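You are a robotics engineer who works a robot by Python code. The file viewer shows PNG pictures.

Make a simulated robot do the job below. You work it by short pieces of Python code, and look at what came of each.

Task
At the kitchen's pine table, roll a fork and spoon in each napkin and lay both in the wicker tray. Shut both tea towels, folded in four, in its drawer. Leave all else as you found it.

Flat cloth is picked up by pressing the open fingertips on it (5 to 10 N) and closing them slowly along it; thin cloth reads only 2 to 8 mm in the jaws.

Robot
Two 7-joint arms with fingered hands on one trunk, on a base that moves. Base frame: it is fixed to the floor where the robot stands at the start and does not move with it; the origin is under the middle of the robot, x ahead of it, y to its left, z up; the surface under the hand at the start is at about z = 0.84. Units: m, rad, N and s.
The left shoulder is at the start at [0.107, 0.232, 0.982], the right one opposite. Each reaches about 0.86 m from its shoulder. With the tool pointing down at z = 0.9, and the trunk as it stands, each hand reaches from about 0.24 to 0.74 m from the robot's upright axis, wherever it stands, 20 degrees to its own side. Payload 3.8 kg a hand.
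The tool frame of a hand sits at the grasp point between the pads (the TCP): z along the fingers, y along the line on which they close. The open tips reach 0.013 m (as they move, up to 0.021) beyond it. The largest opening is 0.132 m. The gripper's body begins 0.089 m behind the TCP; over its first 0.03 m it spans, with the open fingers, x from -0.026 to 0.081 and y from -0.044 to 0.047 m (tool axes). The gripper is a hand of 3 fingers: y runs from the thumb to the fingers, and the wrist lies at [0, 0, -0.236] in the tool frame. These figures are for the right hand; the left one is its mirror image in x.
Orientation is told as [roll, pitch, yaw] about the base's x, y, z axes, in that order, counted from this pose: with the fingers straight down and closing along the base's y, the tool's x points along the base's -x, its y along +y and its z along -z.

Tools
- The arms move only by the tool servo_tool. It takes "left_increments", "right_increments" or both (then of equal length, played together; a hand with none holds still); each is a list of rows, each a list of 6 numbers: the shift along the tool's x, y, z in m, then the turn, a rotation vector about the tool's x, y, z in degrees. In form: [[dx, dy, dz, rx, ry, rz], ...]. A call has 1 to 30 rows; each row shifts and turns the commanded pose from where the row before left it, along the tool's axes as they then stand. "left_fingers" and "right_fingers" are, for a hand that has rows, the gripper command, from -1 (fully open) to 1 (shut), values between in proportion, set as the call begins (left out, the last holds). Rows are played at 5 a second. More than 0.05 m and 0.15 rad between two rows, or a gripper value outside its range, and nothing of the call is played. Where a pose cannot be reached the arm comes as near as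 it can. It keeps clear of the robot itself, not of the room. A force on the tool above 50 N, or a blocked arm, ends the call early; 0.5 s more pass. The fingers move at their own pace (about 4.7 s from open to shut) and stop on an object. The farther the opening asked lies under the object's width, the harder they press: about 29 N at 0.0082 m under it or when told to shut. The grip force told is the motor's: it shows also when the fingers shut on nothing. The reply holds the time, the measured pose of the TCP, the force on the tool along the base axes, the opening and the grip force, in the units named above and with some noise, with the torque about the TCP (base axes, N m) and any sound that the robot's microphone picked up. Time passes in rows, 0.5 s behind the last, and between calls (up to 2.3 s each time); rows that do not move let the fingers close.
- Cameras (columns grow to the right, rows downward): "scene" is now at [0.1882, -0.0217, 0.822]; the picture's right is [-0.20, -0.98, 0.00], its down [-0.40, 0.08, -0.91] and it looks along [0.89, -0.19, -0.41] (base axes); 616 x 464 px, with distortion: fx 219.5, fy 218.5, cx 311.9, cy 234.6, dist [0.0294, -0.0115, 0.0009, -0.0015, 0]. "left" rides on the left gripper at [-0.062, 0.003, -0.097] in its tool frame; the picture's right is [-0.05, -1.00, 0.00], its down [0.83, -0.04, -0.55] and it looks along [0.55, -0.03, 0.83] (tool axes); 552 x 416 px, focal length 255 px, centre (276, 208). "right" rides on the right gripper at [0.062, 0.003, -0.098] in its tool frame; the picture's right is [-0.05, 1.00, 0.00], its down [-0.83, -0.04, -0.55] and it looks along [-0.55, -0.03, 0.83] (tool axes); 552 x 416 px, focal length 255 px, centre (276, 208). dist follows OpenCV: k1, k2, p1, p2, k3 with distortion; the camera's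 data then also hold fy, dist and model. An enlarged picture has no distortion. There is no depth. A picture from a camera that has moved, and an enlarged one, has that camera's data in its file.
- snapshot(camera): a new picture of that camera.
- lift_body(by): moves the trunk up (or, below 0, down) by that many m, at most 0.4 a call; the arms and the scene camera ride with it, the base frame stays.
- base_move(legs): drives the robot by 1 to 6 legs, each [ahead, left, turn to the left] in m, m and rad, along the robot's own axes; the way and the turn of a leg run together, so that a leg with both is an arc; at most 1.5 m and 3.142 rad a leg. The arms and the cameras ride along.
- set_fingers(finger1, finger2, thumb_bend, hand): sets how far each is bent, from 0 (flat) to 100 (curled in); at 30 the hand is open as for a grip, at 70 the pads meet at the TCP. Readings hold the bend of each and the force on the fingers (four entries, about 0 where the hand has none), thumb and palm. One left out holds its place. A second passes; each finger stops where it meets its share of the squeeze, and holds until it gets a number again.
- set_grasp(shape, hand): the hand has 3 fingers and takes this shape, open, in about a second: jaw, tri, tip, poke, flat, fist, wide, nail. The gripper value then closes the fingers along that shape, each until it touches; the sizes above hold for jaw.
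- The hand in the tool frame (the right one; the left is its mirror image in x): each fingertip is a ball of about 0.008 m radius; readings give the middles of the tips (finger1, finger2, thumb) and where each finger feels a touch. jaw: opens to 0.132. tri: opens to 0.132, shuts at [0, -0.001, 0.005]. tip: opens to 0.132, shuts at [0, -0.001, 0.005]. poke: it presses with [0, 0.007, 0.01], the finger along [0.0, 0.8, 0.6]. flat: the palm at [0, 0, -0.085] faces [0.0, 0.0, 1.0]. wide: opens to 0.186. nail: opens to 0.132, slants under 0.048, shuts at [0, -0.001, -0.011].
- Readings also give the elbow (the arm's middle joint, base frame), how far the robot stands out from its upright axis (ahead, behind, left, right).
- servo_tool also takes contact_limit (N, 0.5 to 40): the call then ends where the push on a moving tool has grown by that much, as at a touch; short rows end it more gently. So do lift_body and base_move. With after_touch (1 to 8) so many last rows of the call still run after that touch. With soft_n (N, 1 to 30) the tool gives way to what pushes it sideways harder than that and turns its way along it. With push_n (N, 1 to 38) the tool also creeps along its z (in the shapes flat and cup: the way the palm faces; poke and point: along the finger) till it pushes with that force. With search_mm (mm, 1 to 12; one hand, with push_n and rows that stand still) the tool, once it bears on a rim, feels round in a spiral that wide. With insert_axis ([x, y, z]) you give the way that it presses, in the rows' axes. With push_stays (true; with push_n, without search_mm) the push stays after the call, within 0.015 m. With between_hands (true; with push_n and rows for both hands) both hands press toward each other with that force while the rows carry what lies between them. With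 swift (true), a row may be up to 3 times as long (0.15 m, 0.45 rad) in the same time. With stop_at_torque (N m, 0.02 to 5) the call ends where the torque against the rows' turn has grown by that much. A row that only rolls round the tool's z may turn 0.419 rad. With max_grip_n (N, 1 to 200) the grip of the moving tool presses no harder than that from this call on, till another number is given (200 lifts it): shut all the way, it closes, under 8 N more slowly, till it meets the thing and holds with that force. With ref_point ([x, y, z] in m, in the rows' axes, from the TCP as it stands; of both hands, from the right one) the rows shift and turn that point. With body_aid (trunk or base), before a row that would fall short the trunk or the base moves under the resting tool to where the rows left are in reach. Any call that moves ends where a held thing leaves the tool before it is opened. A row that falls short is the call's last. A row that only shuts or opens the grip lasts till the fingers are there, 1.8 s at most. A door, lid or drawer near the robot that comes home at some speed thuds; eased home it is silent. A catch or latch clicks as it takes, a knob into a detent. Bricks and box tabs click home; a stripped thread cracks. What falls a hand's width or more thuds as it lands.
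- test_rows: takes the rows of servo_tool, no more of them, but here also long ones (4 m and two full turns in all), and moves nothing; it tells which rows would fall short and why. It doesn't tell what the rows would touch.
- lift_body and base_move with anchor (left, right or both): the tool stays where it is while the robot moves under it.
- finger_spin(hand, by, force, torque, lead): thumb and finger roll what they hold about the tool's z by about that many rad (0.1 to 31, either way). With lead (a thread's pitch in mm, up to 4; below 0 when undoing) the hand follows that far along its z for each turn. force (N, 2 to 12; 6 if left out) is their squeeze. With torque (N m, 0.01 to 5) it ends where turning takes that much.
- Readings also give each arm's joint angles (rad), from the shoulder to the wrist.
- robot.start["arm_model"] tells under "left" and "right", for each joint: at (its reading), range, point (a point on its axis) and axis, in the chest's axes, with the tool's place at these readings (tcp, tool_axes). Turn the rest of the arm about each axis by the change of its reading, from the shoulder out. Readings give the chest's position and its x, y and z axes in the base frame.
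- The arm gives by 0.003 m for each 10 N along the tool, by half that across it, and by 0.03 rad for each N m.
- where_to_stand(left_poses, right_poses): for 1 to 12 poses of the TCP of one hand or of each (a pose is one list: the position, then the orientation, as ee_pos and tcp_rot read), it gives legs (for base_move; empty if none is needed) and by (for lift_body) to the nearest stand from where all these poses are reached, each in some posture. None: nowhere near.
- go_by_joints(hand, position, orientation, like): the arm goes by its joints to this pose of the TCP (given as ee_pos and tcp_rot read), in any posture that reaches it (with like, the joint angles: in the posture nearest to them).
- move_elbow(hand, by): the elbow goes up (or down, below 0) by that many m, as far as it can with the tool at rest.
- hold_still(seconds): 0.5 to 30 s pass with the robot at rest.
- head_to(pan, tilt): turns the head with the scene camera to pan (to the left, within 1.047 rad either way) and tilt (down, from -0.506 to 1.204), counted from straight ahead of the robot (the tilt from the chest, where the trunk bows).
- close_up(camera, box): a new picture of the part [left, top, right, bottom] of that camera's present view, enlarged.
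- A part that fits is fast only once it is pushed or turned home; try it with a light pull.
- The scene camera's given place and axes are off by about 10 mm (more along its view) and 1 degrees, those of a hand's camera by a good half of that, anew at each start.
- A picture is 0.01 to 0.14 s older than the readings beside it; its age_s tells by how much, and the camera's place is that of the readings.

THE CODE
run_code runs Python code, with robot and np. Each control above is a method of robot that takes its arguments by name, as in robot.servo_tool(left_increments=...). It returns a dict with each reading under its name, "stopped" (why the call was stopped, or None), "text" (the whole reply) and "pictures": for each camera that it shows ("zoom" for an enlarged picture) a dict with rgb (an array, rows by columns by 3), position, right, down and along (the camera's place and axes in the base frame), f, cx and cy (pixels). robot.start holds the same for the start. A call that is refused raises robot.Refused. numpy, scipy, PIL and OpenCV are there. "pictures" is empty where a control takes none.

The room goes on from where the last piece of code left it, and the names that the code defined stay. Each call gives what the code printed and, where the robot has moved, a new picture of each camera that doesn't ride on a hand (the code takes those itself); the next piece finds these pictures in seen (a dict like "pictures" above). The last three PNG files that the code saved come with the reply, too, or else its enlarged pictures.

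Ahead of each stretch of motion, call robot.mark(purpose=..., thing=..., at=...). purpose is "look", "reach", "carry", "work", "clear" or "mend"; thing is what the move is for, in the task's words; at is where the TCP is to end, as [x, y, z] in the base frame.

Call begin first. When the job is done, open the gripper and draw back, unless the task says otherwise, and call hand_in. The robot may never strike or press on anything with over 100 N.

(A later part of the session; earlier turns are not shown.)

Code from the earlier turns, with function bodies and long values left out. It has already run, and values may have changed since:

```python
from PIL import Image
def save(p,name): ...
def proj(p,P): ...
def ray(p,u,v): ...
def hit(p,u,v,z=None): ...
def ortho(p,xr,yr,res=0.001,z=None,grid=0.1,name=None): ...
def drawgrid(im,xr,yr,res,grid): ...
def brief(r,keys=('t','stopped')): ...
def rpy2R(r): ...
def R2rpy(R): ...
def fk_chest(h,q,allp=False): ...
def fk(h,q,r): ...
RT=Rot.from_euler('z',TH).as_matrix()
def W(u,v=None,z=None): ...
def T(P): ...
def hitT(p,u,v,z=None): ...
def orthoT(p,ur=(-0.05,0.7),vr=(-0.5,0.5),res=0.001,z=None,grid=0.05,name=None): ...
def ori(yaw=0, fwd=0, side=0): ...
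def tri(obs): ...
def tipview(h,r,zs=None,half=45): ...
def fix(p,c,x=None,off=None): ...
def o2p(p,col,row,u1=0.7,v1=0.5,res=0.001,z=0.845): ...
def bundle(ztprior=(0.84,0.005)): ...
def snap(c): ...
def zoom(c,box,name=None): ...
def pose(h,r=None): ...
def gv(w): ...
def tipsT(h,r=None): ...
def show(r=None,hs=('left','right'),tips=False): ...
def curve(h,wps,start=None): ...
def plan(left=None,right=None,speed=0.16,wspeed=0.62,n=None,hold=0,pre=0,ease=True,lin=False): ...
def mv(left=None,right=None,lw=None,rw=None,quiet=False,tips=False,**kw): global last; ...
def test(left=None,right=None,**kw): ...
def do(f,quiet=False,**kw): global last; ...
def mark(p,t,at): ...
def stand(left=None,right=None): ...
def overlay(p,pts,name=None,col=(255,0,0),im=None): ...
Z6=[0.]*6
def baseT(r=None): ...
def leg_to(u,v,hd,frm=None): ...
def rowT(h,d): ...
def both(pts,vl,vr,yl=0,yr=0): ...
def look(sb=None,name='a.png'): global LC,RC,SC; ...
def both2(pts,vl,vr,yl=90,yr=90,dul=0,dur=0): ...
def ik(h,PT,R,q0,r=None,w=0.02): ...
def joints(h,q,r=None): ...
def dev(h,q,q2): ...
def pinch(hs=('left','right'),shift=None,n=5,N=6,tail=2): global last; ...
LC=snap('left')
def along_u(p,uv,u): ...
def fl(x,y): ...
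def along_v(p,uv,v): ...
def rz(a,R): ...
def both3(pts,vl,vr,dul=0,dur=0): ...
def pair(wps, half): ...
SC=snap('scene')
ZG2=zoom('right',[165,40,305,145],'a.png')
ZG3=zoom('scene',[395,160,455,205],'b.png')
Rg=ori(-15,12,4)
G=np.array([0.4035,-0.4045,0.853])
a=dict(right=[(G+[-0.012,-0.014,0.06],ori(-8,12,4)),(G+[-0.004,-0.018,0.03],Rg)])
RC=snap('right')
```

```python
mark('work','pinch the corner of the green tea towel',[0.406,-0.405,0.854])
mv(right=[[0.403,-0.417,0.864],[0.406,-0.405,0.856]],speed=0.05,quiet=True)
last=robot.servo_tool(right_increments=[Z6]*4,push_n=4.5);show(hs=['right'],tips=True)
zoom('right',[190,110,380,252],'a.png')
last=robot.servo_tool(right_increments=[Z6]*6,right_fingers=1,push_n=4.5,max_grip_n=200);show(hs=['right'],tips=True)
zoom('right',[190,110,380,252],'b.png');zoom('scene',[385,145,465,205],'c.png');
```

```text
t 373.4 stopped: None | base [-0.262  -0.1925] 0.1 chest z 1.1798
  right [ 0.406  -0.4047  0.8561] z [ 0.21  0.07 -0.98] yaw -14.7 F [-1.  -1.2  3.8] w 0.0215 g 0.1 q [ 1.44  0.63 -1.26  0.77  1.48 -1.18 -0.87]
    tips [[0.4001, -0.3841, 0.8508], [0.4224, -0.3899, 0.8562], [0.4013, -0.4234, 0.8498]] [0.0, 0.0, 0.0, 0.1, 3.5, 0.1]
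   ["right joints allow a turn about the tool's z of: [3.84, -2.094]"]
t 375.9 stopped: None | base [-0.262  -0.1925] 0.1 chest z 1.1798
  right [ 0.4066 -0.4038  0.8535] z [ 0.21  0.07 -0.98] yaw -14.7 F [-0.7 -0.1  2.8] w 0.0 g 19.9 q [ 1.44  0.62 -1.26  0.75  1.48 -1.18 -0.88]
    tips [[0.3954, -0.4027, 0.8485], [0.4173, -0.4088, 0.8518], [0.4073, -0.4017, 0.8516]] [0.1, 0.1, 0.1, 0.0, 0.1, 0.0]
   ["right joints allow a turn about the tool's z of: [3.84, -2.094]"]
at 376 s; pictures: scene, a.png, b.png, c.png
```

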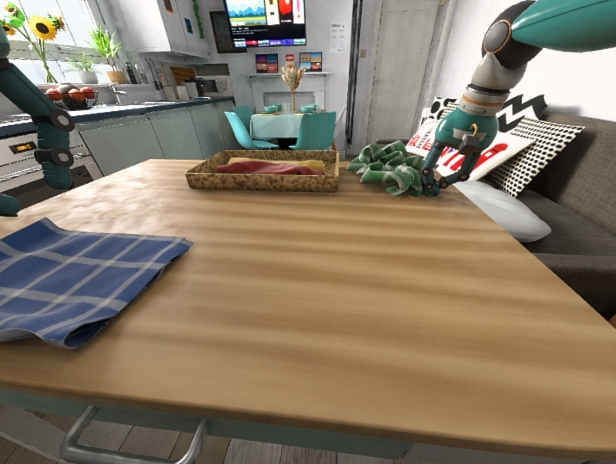

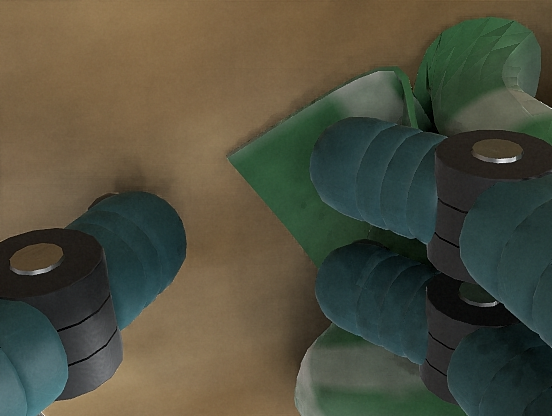

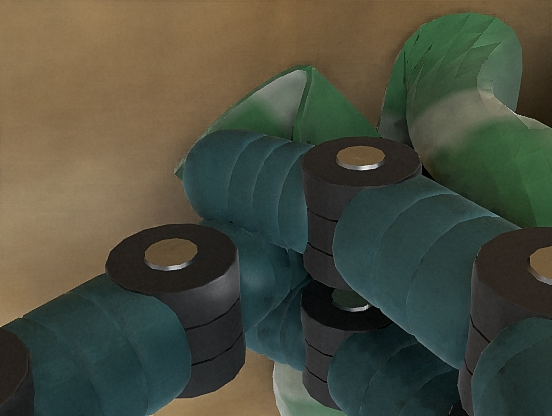

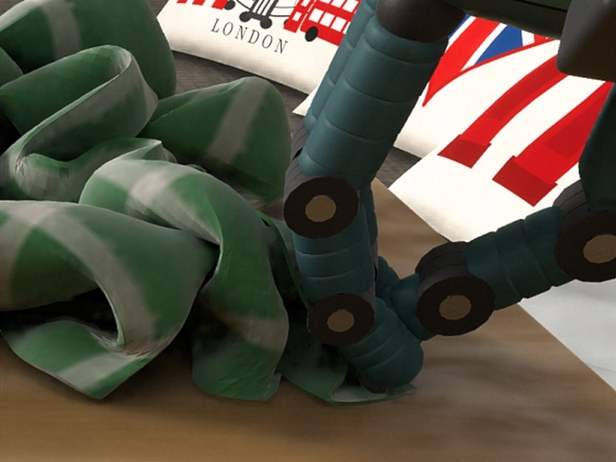

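```python
mark('mend','corner of the green tea towel',[0.355,-0.407,0.853])
n=8
last=robot.servo_tool(right_increments=[Z6]+[rowT('right',[-0.052/n,-0.003/n,0])]*n,push_n=4);show(hs=['right'],tips=True)
p,_=pose('right')
mv(right=[(p+[0.008,0.004,0.02],ori(-25,8,2)),(p+[0.015,0.012,0.036],ori(-45,0,0))],rw=0.028,n=7,tips=True)
RC=snap('right');save(RC,'a.png')
orthoT(RC,(0.30,0.48),(-0.48,-0.30),0.0003,z=0.841,grid=0.02,name='b.png');zoom('scene',[385,145,485,220],'c.png');
```

```text
t 378.6 stopped: None | base [-0.262  -0.1925] 0.1 chest z 1.1798
  right [ 0.3577 -0.4063  0.8521] z [ 0.21  0.07 -0.97] yaw -14.6 F [2.2 0.4 6.9] w 0.0 g 29.3 q [ 1.37  0.82 -1.27  1.17  1.41 -1.18 -0.65]
    tips [[0.346, -0.4059, 0.8473], [0.3688, -0.4119, 0.851], [0.359, -0.403, 0.8521]] [0.0, 0.0, 0.0, 0.1, 0.0, 0.1]
   ["right joints allow a turn about the tool's z of: [3.665, -2.269]"]
t 380.5 stopped: None | base [-0.262  -0.1925] 0.1 chest z 1.1798
  right [ 0.3716 -0.3939  0.8848] z [-0.    0.01 -1.  ] yaw -45.1 F [-0.4 -0.2 -0.2] w 0.0264 g 0.0 q [ 1.52  0.55 -1.24  0.63  1.52 -1.47 -0.4 ]
    tips [[0.3793, -0.3689, 0.88], [0.3959, -0.3865, 0.8798], [0.355, -0.4093, 0.8804]] [0.0, 0.0, 0.0, 0.0, 0.0, 0.0]
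   ["right joints allow a turn about the tool's z of: [3.316, -2.618]"]
at 380 s; pictures: scene, a.png, b.png, c.png
```

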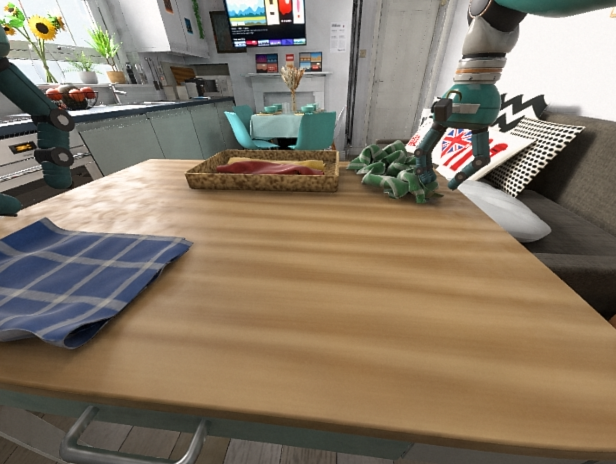

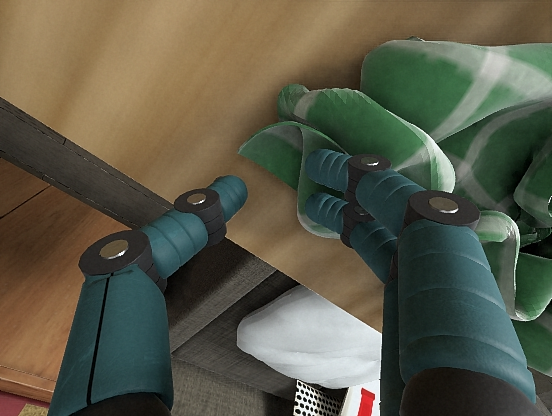

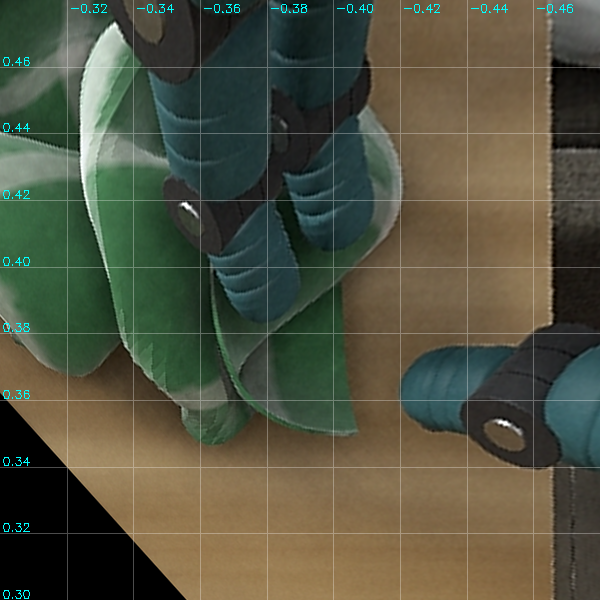

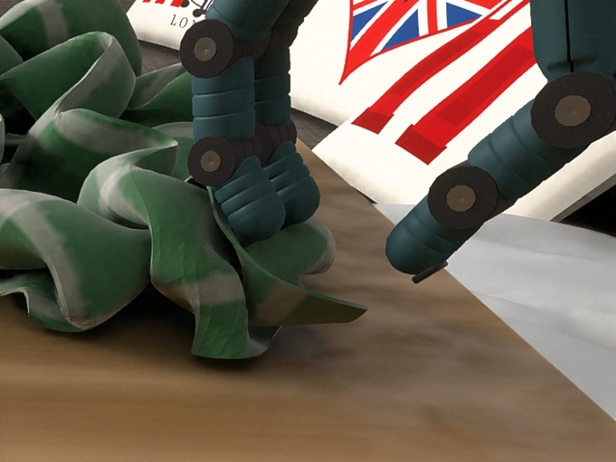

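```python
ZG5=zoom('scene',[385,145,485,220]);ZG6=zoom('right',[215,90,355,195],'a.png')
uv=proj(ZG6,RC['position']+ray(RC,239,152));print(uv)
print(tri([(ZG6,*uv),(ZG5,367,310)]))
for a_,b_ in(((280,124),(290,287)),((300,126),(250,262))): print(tri([(RC,*a_),(ZG5,*b_)]))
print(tri([(RC,296,188),(ZG5,297,324)]))
```

```text
[ 94.6321 245.527 ]
(array([ 0.3487, -0.3959,  0.8616]), [array([14.6, -9.4]), array([ 8.6, -0.8])])
(array([ 0.3537, -0.3719,  0.8659]), [array([ 1.4, -0.8]), array([2.7, 0.2])])
(array([ 0.361 , -0.3635,  0.8703]), [array([ 6.2, -3.1]), array([10.8,  1.4])])
(array([ 0.3984, -0.4007,  0.8329]), [array([ 3.9, -2.1]), array([9.8, 0.2])])
at 380 s; pictures: a.png
```

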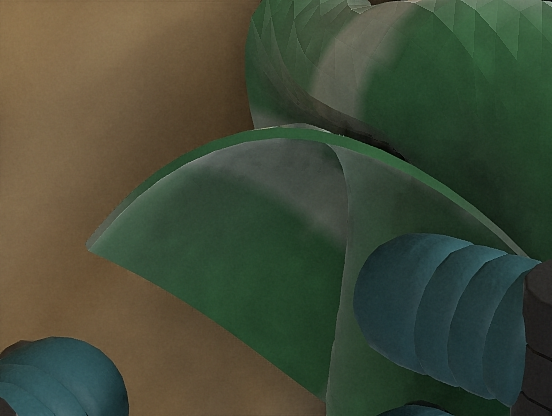

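```python
Rg=rz(40,ori(-90,30,0));hd=np.array([0.766,0.643,0]);G=np.array([0.364,-0.384,0.866])
mark('reach','corner of the green tea towel',G)
a=dict(right=[(G-0.026*hd+[0,0,0.018],rz(42,ori(-90,20,0))),(G-0.027*hd+[0,0,0.002],Rg)])
test(right=a['right']+[G])
mv(**a,speed=0.06,tips=True)
zoom('right',[190,100,380,242],'a.png')
mv(right=[G],speed=0.04,tips=True,contact_limit=3)
zoom('right',[190,100,380,242],'b.png');zoom('scene',[395,155,475,215],'c.png');
```

```text
8 every row is in reach
right fingertips at the last pose, as now bent (base frame): [[0.539, -0.422, 0.872], [0.55, -0.444, 0.872], [0.509, -0.45, 0.85]]
t 382.3 stopped: None | base [-0.262  -0.1925] 0.1 chest z 1.1799
  right [ 0.3433 -0.4018  0.8678] z [ 0.38  0.32 -0.87] yaw -49.8 F [ 0.1 -0.6 -0.2] w 0.0266 g 0.0 q [ 1.18  1.02 -1.12  1.47  1.4  -0.9  -0.02]
    tips [[0.3525, -0.3779, 0.875], [0.3677, -0.3967, 0.8747], [0.3295, -0.4124, 0.8527]] [0.0, 0.0, 0.0, 0.0, 0.0, 0.0]
   ["right joints allow a turn about the tool's z of: [3.142, -2.967]"]
t 383.9 stopped: None | base [-0.262  -0.1925] 0.1 chest z 1.1799
  right [ 0.3641 -0.3847  0.8653] z [ 0.38  0.32 -0.87] yaw -49.8 F [-0.1 -0.7 -0.5] w 0.0266 g 0.0 q [ 1.21  0.93 -1.12  1.35  1.41 -0.91 -0.05]
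    tips [[0.3733, -0.3607, 0.8724], [0.3885, -0.3796, 0.8721], [0.3502, -0.3953, 0.8503]] [0.1, 0.0, 0.1, 0.0, 0.1, 0.0]
   ["right joints allow a turn about the tool's z of: [3.142, -2.967]"]
at 384 s; pictures: scene, a.png, b.png, c.png
```

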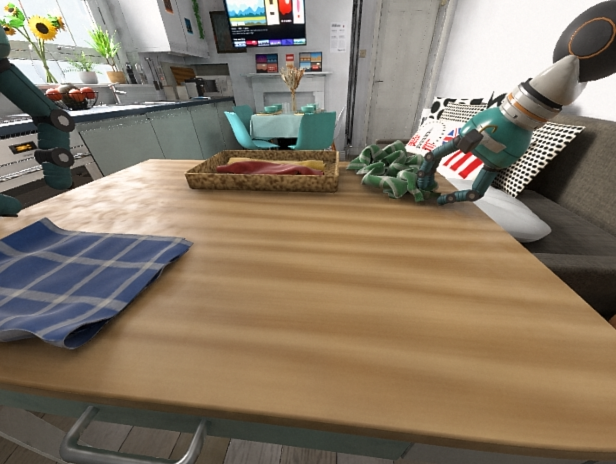

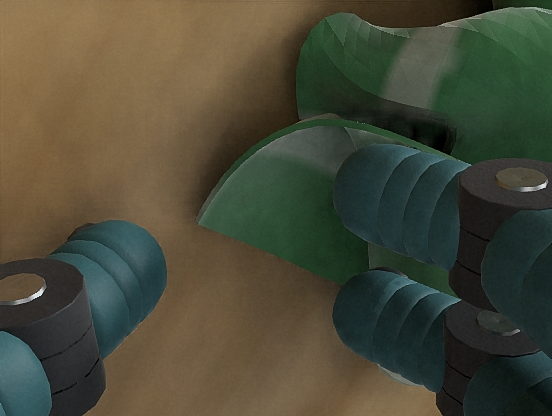

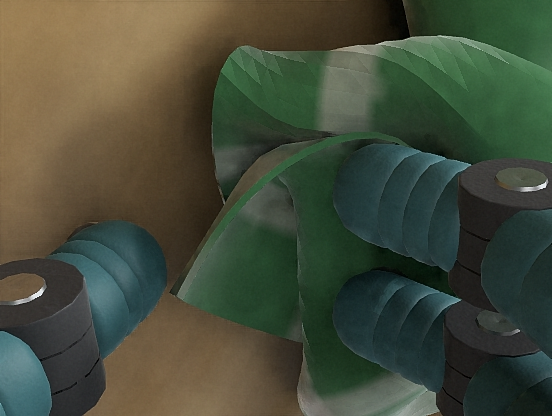

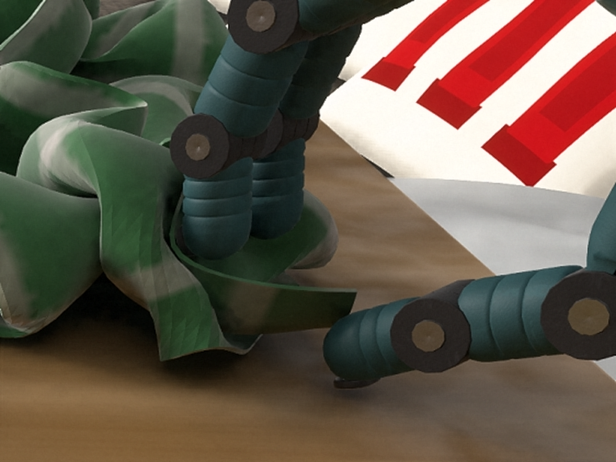

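```python
mark('work','pinch the corner of the green tea towel',G)
mv(right=[G+[0.003,-0.004,-0.001]],rw=0.0,n=2,hold=5,quiet=True,max_grip_n=200)
mark('work','spread the green tea towel: lift it by a corner',[0.24,-0.3,1.39])
mv(right=[(G+[-0.005,0.0,0.05],rz(40,ori(-90,28,0))),([0.335,-0.375,0.99],rz(35,ori(-90,28,0)))],speed=0.12,tips=True)
zoom('right',[170,90,400,262],'b.png');zoom('scene',[340,40,540,215],'c.png');
```

```text
t 387.9 stopped: None | base [-0.262  -0.1925] 0.1 chest z 1.18
  right [ 0.335  -0.3758  0.9902] z [ 0.38  0.27 -0.89] yaw -54.9 F [ 0.1 -0.6 -0.7] w 0.0 g 29.0 q [ 1.39  1.07 -1.08  1.59  1.45 -1.15  0.22]
    tips [[0.3315, -0.3648, 0.9877], [0.3429, -0.3851, 0.987], [0.3375, -0.3743, 0.9888]] [0.0, 0.0, 0.0, 0.0, 0.1, 0.1]
   ["right joints allow a turn about the tool's z of: [2.793, -3.142]"]
at 388 s; pictures: scene, b.png, c.png
```

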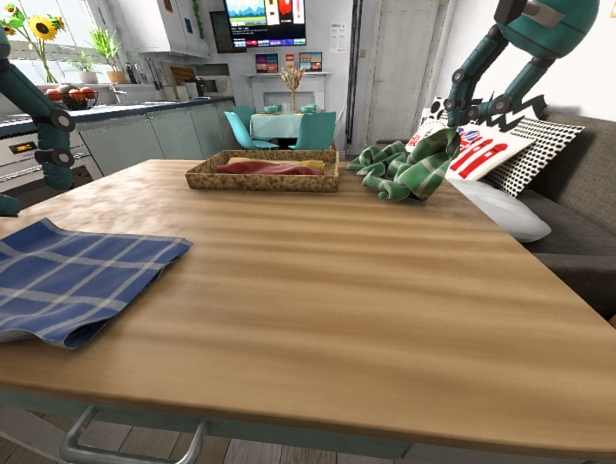

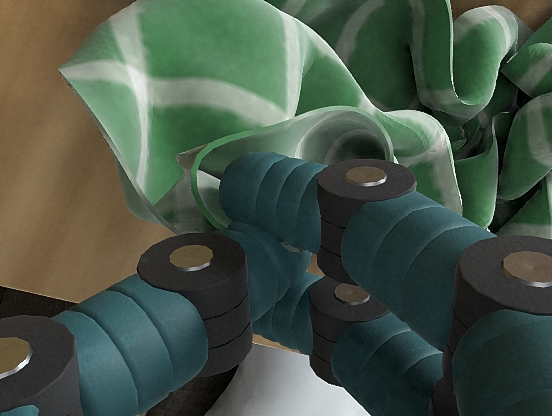

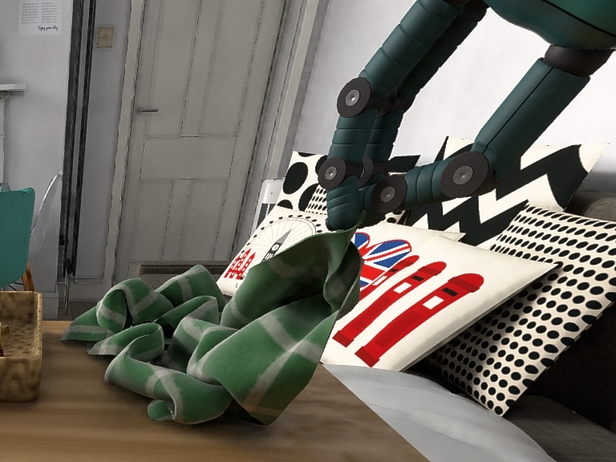

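```python
z=zoom('scene',[425,85,485,145]);Image.fromarray(np.clip(z['rgb']*1.8,0,255).astype(np.uint8)).save('a.png')
z=zoom('right',[225,130,325,215]);Image.fromarray(np.clip(z['rgb']*1.5,0,255).astype(np.uint8)).save('b.png')
```

```text
at 388 s; pictures: a.png, b.png
```

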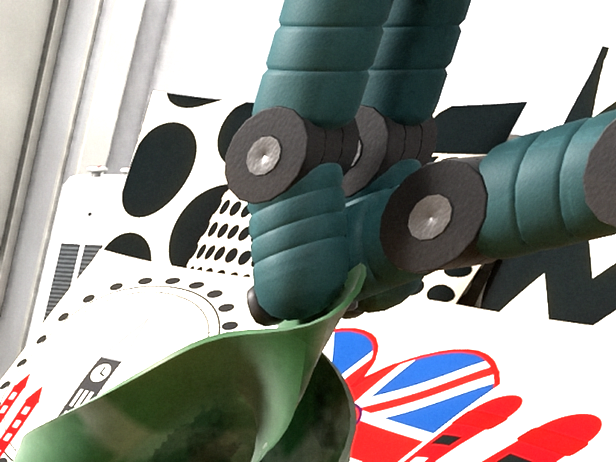

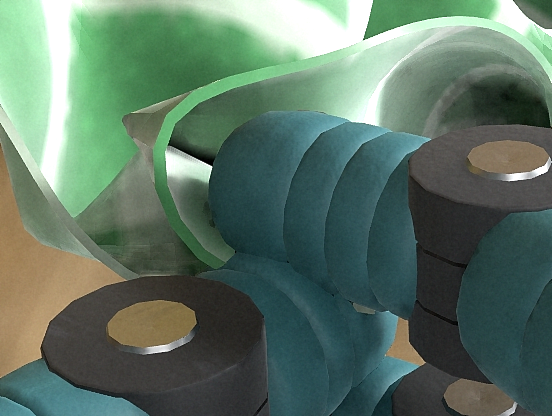

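```python
a=dict(right=[([0.30,-0.355,1.14],rz(18,ori(-90,45,0))),([0.265,-0.315,1.30],rz(5,ori(-90,64,0))),([0.245,-0.275,1.415],ori(-90,76,0))],
       left=[([0.17,0.07,1.03],ori(90,0,-25)),([0.23,0.02,1.07],ori(90,0,-58)),([0.25,-0.04,1.09],ori(90,0,-82))])
test(**a,speed=0.12)
mv(**a,speed=0.12,lw=0.04)
mark('look','green tea towel',[0.245,-0.275,1.415])
do('head_to',pan=-0.15,tilt=0.2,quiet=True)
look()
```

```text
21 every row is in reach
left fingertips at the last pose, as now bent (base frame): [[0.478, -0.076, 1.078], [0.478, -0.079, 1.101], [0.528, -0.09, 1.09]]
right fingertips at the last pose, as now bent (base frame): [[0.445, -0.296, 1.415], [0.437, -0.319, 1.414], [0.44, -0.307, 1.416]]
t 392.9 stopped: None | base [-0.262  -0.1925] 0.1 chest z 1.1792
  left [ 0.2494 -0.0397  1.0902] z [ 0.   -0.99 -0.14] yaw 90.0 F [ 0.  -0.4 -0.2] w 0.0397 g 0.1 q [ 1.05  1.14 -0.83  1.41 -0.34  1.14  0.07]
  right [ 0.2444 -0.2764  1.4144] z [ 0.97  0.   -0.24] yaw -91.1 F [-0.1 -0.7 -0.7] w 0.0 g 29.4 q [ 2.09  0.97 -0.93  1.96  0.9  -1.74  1.29]
   ["left joints allow a turn about the tool's z of: [3.491, -3.665]", "right joints allow a turn about the tool's z of: [1.92, -4.538]"]
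at 395 s; pictures: scene, a.png
```

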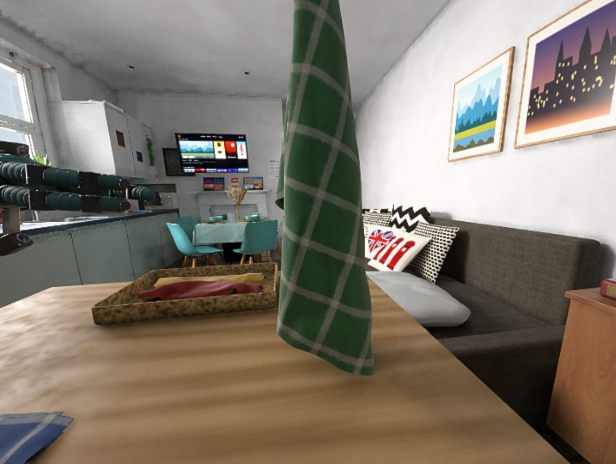

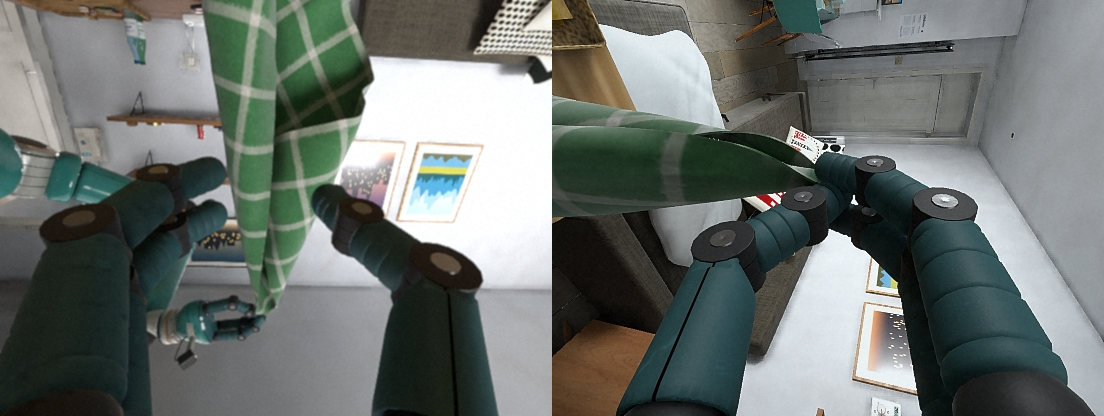

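```python
ZL1=zoom('left',[190,10,430,190]);Image.fromarray(ZL1['rgb'][::-1,::-1]).save('a.png')
ZL2=zoom('left',[170,130,390,335]);Image.fromarray(ZL2['rgb'][::-1,::-1]).save('b.png')
ZS1=zoom('scene',[220,110,400,245]);Image.fromarray(np.clip(ZS1['rgb'].astype(float)*1.8,0,255).astype(np.uint8)).save('c.png')
```

```text
at 398 s; pictures: a.png, b.png, c.png
```

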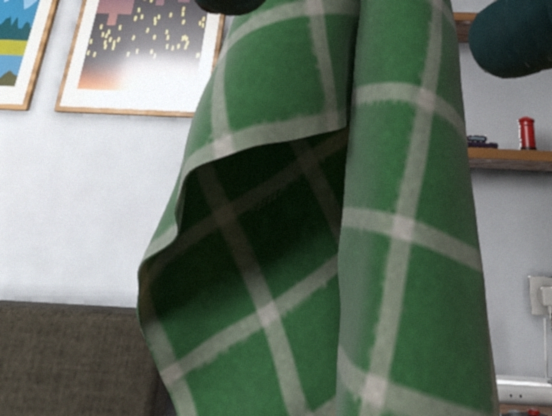

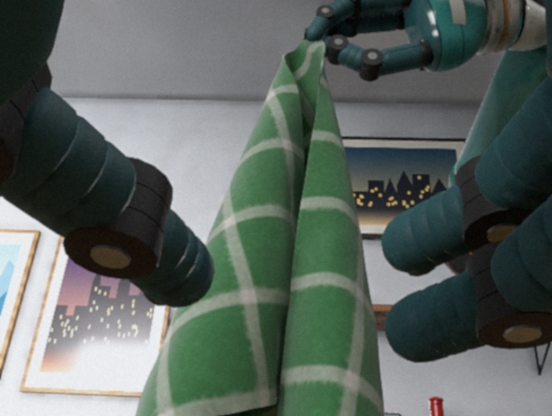

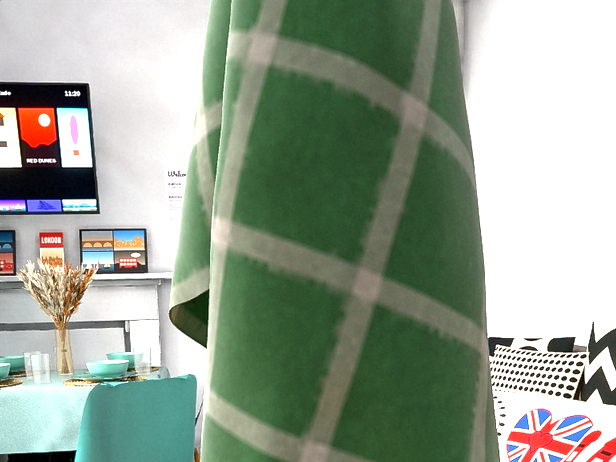

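```python
mark('work','spread the green tea towel: turn its open side to the left hand',[0.245,-0.275,1.46])
a=dict(right=[([0.245,-0.275,1.45],rz(20,ori(-90,76,0))),([0.245,-0.275,1.465],rz(65,ori(-90,76,0)))])
test(**a,wspeed=0.55)
mv(**a,wspeed=0.55)
look()
ZL1=zoom('left',[140,0,440,225]);Image.fromarray(ZL1['rgb'][::-1,::-1]).save('b.png')
ZS1=zoom('scene',[180,110,480,385]);Image.fromarray(np.clip(ZS1['rgb'].astype(float)*1.5,0,255).astype(np.uint8)).save('c.png')
```

```text
13 every row is in reach
right fingertips at the last pose, as now bent (base frame): [[0.432, -0.294, 1.466], [0.449, -0.31, 1.465], [0.44, -0.303, 1.468]]
t 400.9 stopped: None | base [-0.262  -0.1925] 0.1 chest z 1.179
  right [ 0.2443 -0.2744  1.4655] z [ 0.41  0.88 -0.24] yaw -24.4 F [-0.5 -1.2 -0.6] w 0.0 g 29.0 q [ 1.72  1.05 -0.43  1.46  1.93 -1.17 -0.11]
   ["right joints allow a turn about the tool's z of: [3.316, -2.793]"]
at 402 s; pictures: scene, a.png, b.png, c.png
```

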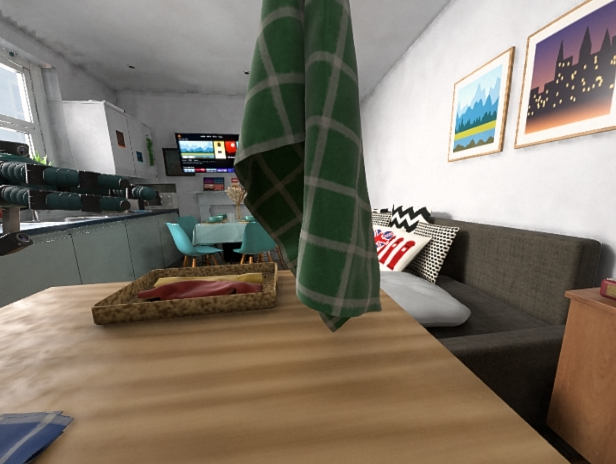

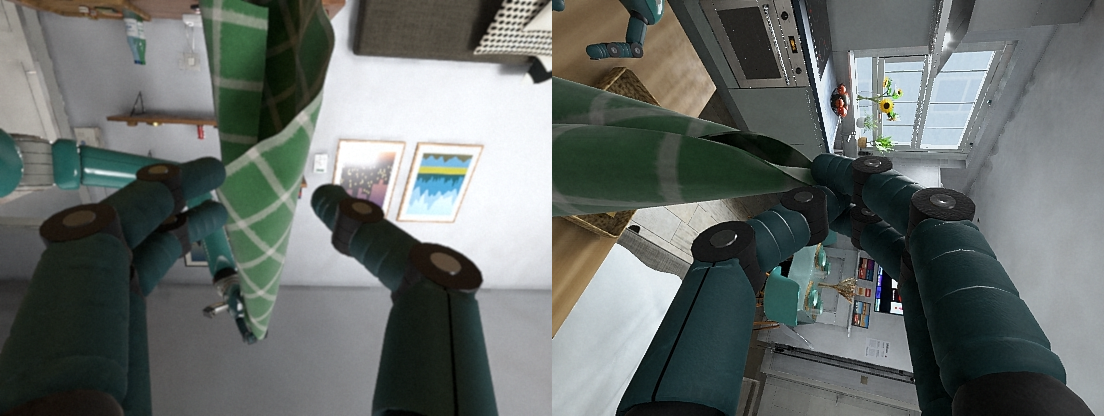

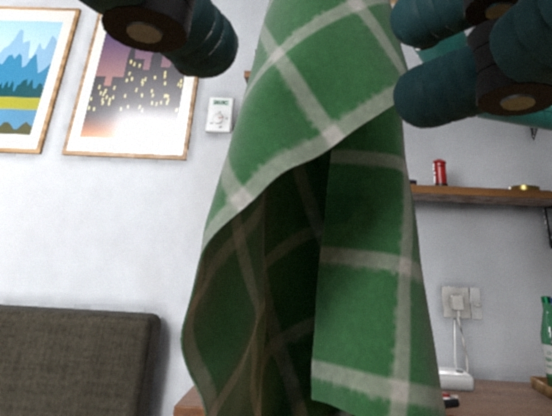

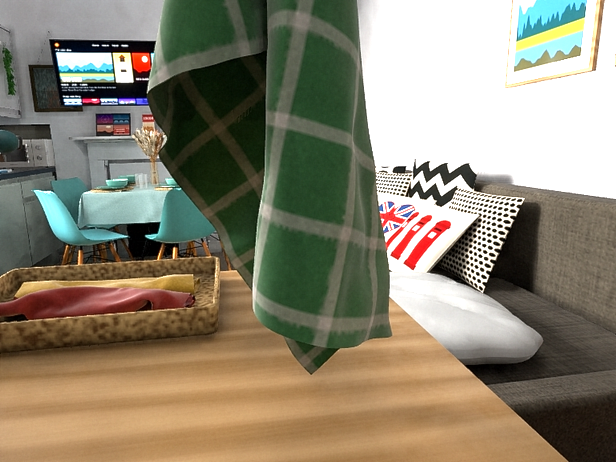

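```python
print(tri([(ZL1,*fl(311,400)),(ZS1,254,303)]))
mark('reach','second corner of the green tea towel',[0.2,-0.15,1.02])
a=dict(right=[([0.19,-0.275,1.48],rz(84,ori(-90,76,0)))],left=[([0.215,-0.12,1.035],rz(-18,ori(90,0,-84)))])
test(**a,speed=0.08,wspeed=0.3)
mv(**a,speed=0.08,wspeed=0.3,lw=0.034)
do('hold_still',seconds=1.0,quiet=True)
look()
ZL1=zoom('left',[150,60,410,255]);Image.fromarray(ZL1['rgb'][::-1,::-1]).save('b.png')
ZS1=zoom('scene',[200,170,440,350]);Image.fromarray(np.clip(ZS1['rgb'].astype(float)*1.5,0,255).astype(np.uint8)).save('c.png')
```

```text
(array([ 0.2403, -0.235 ,  0.9624]), [array([ -9.4, -29.9]), array([  2.2, -15.8])])
9 every row is in reach
left fingertips at the last pose, as now bent (base frame): [[0.423, -0.137, 1.023], [0.422, -0.138, 1.047], [0.471, -0.167, 1.035]]
right fingertips at the last pose, as now bent (base frame): [[0.375, -0.284, 1.48], [0.398, -0.293, 1.479], [0.386, -0.289, 1.482]]
t 404.5 stopped: None | base [-0.262  -0.1925] 0.1 chest z 1.179
  left [ 0.2146 -0.1205  1.0352] z [-0.31 -0.95 -0.1 ] yaw 71.8 F [-0.4 -0.2  0.2] w 0.0336 g 0.1 q [ 1.12  0.86 -0.92  1.23 -0.41  1.37 -0.04]
  right [ 0.19   -0.2755  1.4803] z [ 0.11  0.96 -0.25] yaw -5.8 F [-0.8 -1.2 -0.6] w 0.0 g 28.9 q [ 1.74  0.97 -0.31  1.31  2.17 -1.4  -0.32]
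   ["left joints allow a turn about the tool's z of: [3.316, -3.84]", "right joints allow a turn about the tool's z of: [3.665, -2.793]"]
at 407 s; pictures: scene, a.png, b.png, c.png
```

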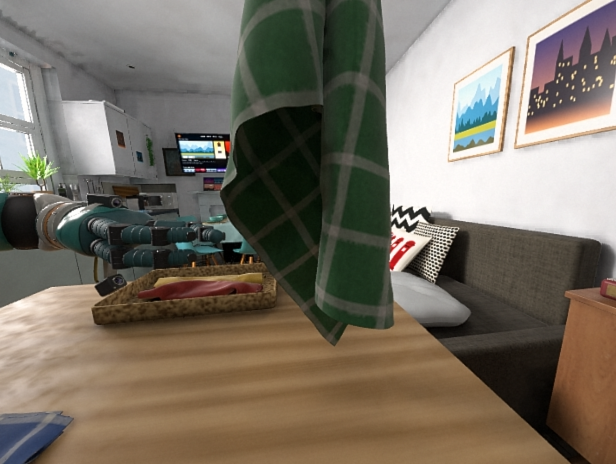

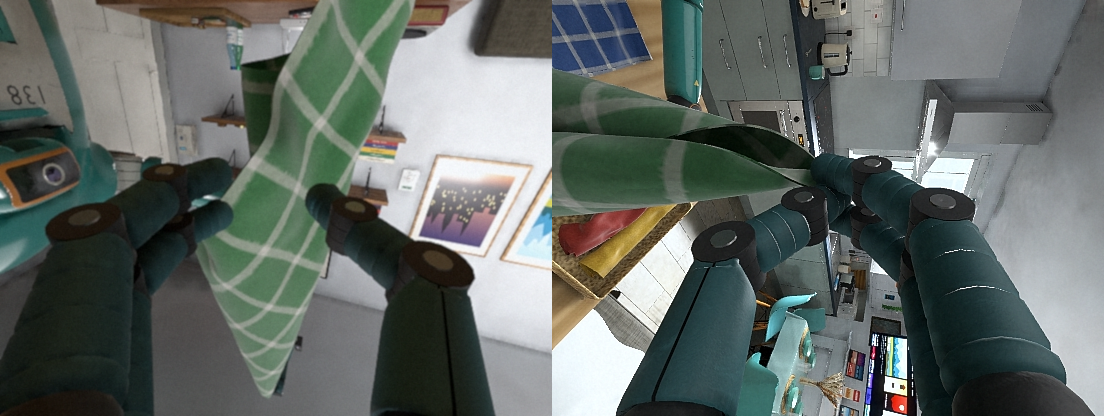

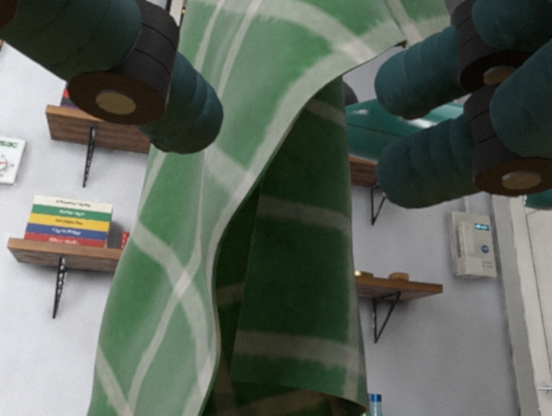

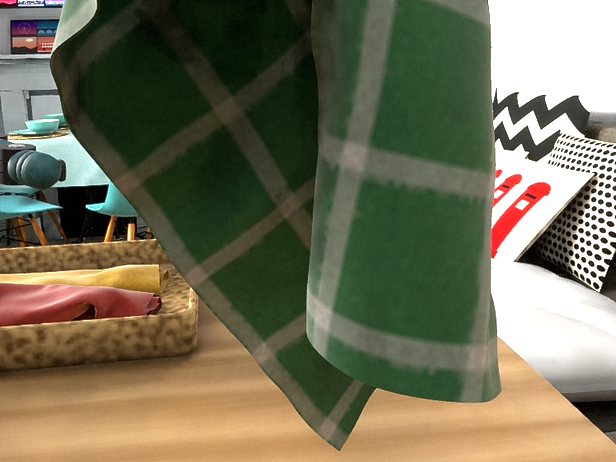

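```python
ZS2=zoom('scene',[260,65,370,148]);Image.fromarray(np.clip(ZS2['rgb'].astype(float)*2.0,0,255).astype(np.uint8)).save('a.png')
ZL2=zoom('left',[170,185,290,275]);Image.fromarray(np.clip(ZL2['rgb'][::-1,::-1]*1.4,0,255).astype(np.uint8)).save('b.png')
ZL3=zoom('left',[215,30,345,128]);Image.fromarray(np.clip(ZL3['rgb'][::-1,::-1]*1.8,0,255).astype(np.uint8)).save('c.png')
```

```text
at 410 s; pictures: a.png, b.png, c.png
```

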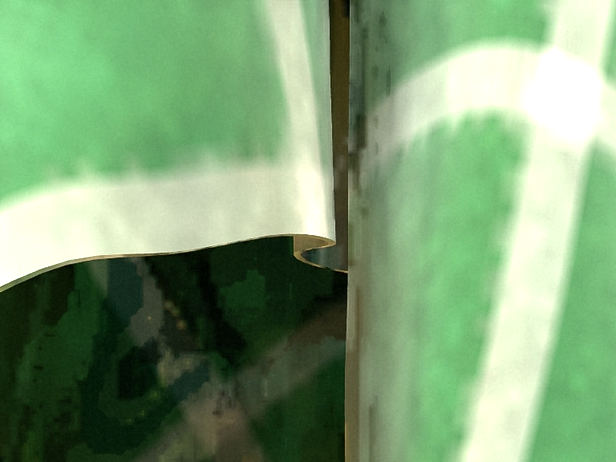

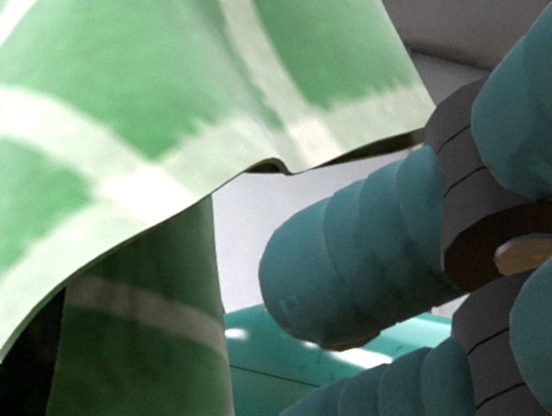

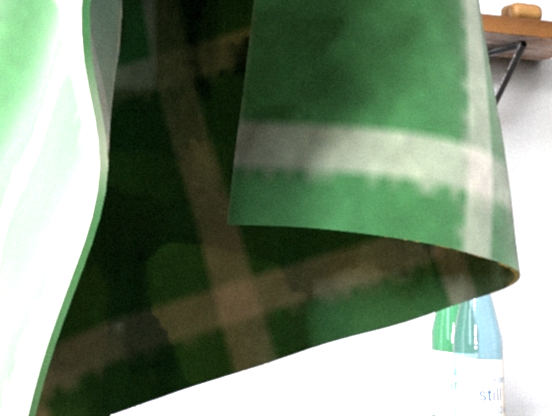

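```python
for v in(-0.24,-0.26,-0.28,-0.30):
    c=along_v(ZL3,fl(229,223),v);e=along_v(ZL1,fl(260,210),v);e2=along_v(ZL1,fl(237,345),v)
    print(v,c,'dist',np.linalg.norm(c-pose('right')[0]).round(3),'pitch',np.linalg.norm(e-e2).round(4),'scene px',proj(ZS1,W(c)))
print('fold',tri([(ZL3,*fl(518,275)),(ZS1,325,362)]))
print('stripe x',tri([(ZL3,*fl(478,175)),(ZS1,330,325)]))
print('hem near1',tri([(ZL1,*fl(217,300)),(ZS1,75,125)]),tri([(ZL1,*fl(210,400)),(ZS1,190,280)]))
print('fore hem',[along_v(ZL3,fl(85,240),v) for v in(-0.2,-0.22,-0.24)])
```

```text
-0.24 [ 0.1908 -0.24    0.9828] dist 0.499 pitch 0.0534 scene px [273.9591 283.7293]
-0.26 [ 0.1855 -0.26    0.9828] dist 0.498 pitch 0.0582 scene px [319.3928 285.0051]
-0.28 [ 0.1803 -0.28    0.9829] dist 0.497 pitch 0.063 scene px [365.6659 286.3046]
-0.3 [ 0.1751 -0.3     0.983 ] dist 0.498 pitch 0.0679 scene px [412.802  287.6283]
fold (array([ 0.1271, -0.2498,  0.9777]), [array([4.4, 7.8]), array([-0.7,  4.7])])
stripe x (array([ 0.132 , -0.2531,  0.9929]), [array([-4.5, -9.2]), array([ 0.4, -5.7])])
hem near1 (array([ 0.2249, -0.1543,  1.0267]), [array([ -4.5, 112.2]), array([10.4, 56.9])]) (array([ 0.2134, -0.2015,  0.9776]), [array([0.5, 1.7]), array([-0.1,  1. ])])
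fore hem [array([ 0.2227, -0.2   ,  0.9794]), array([ 0.2199, -0.22  ,  0.9791]), array([ 0.2171, -0.24  ,  0.9788])]
at 410 s; pictures: none, as the robot has not moved
```

```python
def frameT(z,y):
    z=np.array(z,float);z/=np.linalg.norm(z);y=np.array(y,float);y-=(y@z)*z;y/=np.linalg.norm(y)
    return RT@np.stack([np.cross(y,z),y,z],1)
zd=np.array([-0.25,-0.78,0.574]);zd/=np.linalg.norm(zd)
Rg=frameT(zd,[0.225,0.974,0]);G=np.array([0.167,-0.259,1.063])
mark('reach','second corner of the green tea towel',G)
a=dict(right=[[0.19,-0.2755,1.54]],left=[(G-0.065*zd,Rg)])
test(**a)
q2,e1,e2=ik('left',G,Rg,last['left_joint angles']);print(q2,e1,e2,joints('left',q2))
```

```text
15 every row is in reach
left fingertips at the last pose, as now bent (base frame): [[0.388, -0.209, 1.047], [0.409, -0.22, 1.05], [0.389, -0.242, 1.007]]
right fingertips at the last pose, as now bent (base frame): [[0.376, -0.284, 1.54], [0.398, -0.293, 1.539], [0.387, -0.289, 1.542]]
[ 1.022   0.4931 -1.0822  1.2214  0.1993  1.2594  0.9155] 7.049154822371335e-06 9.658454607265476e-05 [[-0.2364  0.0469  1.1826]
 [ 0.0207  0.1288  1.0036]
 [ 0.226  -0.0747  0.9273]
 [ 0.167  -0.259   1.063 ]]
at 410 s; pictures: scene
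```

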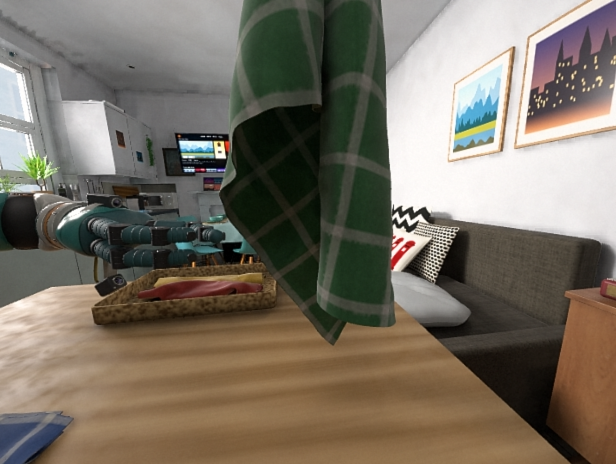

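```python
print(a); print(G, zd); print(Rg)
print(pose('left'), pose('right'))
```

```text
{'right': [[0.19, -0.2755, 1.54]], 'left': [(array([ 0.1832, -0.2083,  1.0257]), array([[ 0.8774,  0.1858, -0.4423],
       [-0.465 ,  0.5556, -0.6892],
       [ 0.1177,  0.8104,  0.5739]]))]}
[ 0.167 -0.259  1.063] [-0.25   -0.7799  0.5739]
[[ 0.8774  0.1858 -0.4423]
 [-0.465   0.5556 -0.6892]
 [ 0.1177  0.8104  0.5739]]
(array([ 0.2149, -0.1204,  1.0354]), array([[-0.0554, -0.8387, -0.5417],
       [-0.084 ,  0.5445, -0.8345],
       [ 0.9949, -0.0007, -0.1006]])) (array([ 0.1903, -0.2753,  1.4802]), array([[-0.9323,  0.0887,  0.3506],
       [ 0.3616,  0.2287,  0.9038],
       [ 0.    ,  0.9695, -0.2453]]))
at 410 s; pictures: none, as the robot has not moved
```

```python
look()
```

```text
at 410 s; pictures: a.png
```

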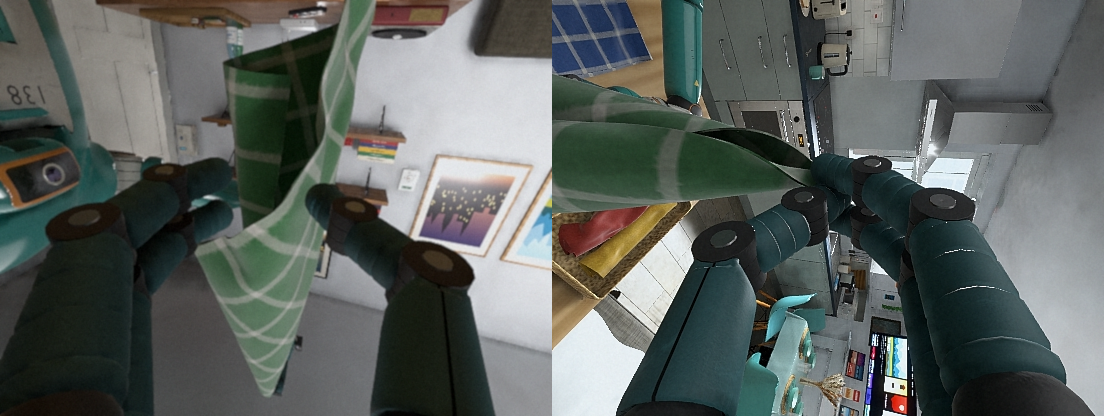

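```python
mark('reach','green tea towel',G)
mv(**a,lw=0.038,tips=True)
look([0,0,616,464])
print(last['left joints'] if 'left joints' in last else [k for k in last.keys()])
```

```text
t 413.1 stopped: None | base [-0.262  -0.1925] 0.1 chest z 1.1798
  left [ 0.1833 -0.2088  1.0251] z [-0.25 -0.78  0.58] yaw -3.8 F [-0.4 -0.7  0.7] w 0.0372 g 0.1 q [ 0.99  0.5  -1.09  1.04  0.18  1.46  0.94]
    tips [[0.1717, -0.1946, 1.048], [0.1944, -0.1999, 1.0517], [0.1812, -0.2279, 1.0056]] [0.0, 0.1, 0.0, 0.0, 0.0, 0.1]
  right [ 0.1902 -0.2749  1.5397] z [ 0.11  0.96 -0.25] yaw -5.8 F [-1.  -1.  -0.4] w 0.0 g 28.3 q [ 1.95  0.92 -0.37  1.05  2.15 -1.5  -0.35]
    tips [[0.1791, -0.2705, 1.54], [0.2025, -0.2731, 1.5384], [0.1906, -0.2722, 1.5417]] [0.1, 0.0, 0.0, 0.0, 0.0, 0.1]
   ["left joints allow a turn about the tool's z of: [4.538, -2.443]", "right joints allow a turn about the tool's z of: [3.665, -2.618]"]
['stopped', 'text', 't', 'left_ee_pos', 'left_tcp_rot', 'left_ft_force', 'left_wrist_torque', 'left_width', 'left_finger_force', 'left_shape', 'left_bend', 'left_finger forces', 'left_fingertips', 'left_joint angles', 'left_elbow', 'right_ee_pos', 'right_tcp_rot', 'right_ft_force', 'right_wrist_torque', 'right_width', 'right_finger_force', 'right_shape', 'right_bend', 'right_finger forces', 'right_fingertips', 'right_joint angles', 'right_elbow', "left joints allow a turn about the tool's z of", "right joints allow a turn about the tool's z of", 'trunk travel left (down, up)', 'robot x, y, heading', 'stands out', 'chest position', 'chest axes', 'head pan, tilt', 'pictures']
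at 413 s; pictures: scene, a.png, c.png
```

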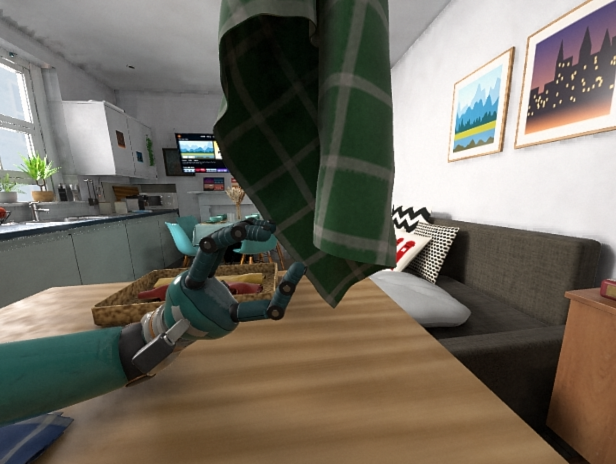

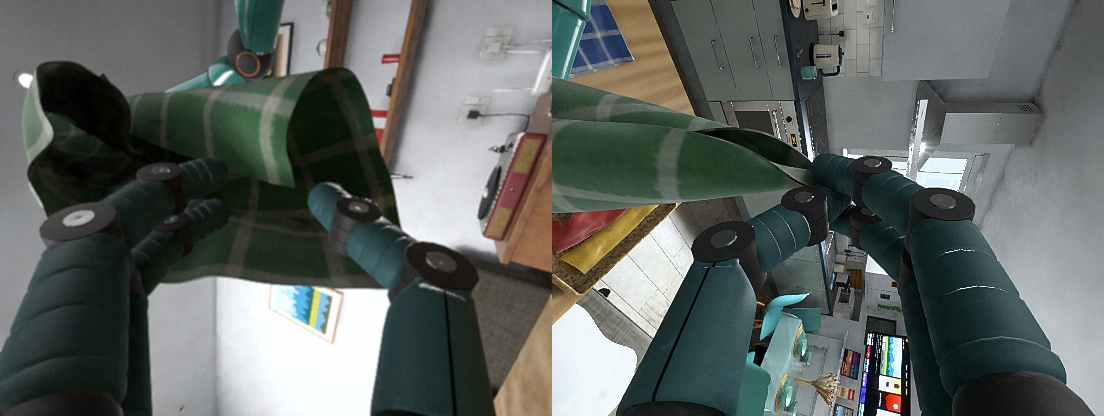

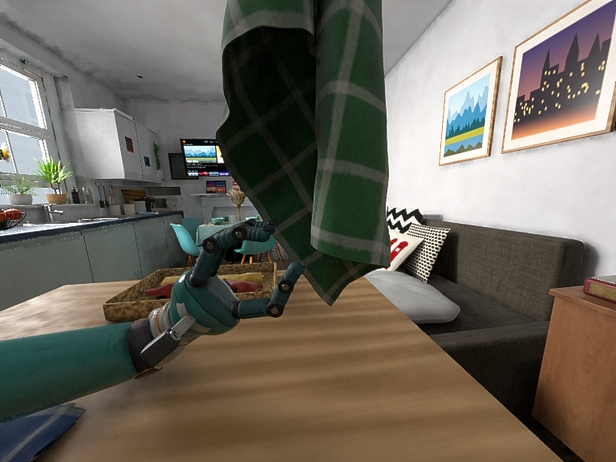

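```python
ZS=zoom('scene',[240,170,420,320],'b.png'); ZLc=zoom('left',[200,40,420,240],'c.png')
print(tri([(SC,314,249),(LC,294,186)]))
print(tri([(SC,386,267),(LC,335,68)]))
print(tri([(SC,332,308),(LC,398,288)]))
```

```text
(array([ 0.1822, -0.245 ,  1.0274]), [array([-2.4, -3.3]), array([ 7.5, -1.5])])
(array([ 0.1104, -0.2919,  1.0317]), [array([-3.8, -7.9]), array([10.3, -5.2])])
(array([ 0.2208, -0.2675,  0.9504]), [array([ -7.1, -14.5]), array([ 38.6, -10.9])])
at 413 s; pictures: b.png, c.png
```

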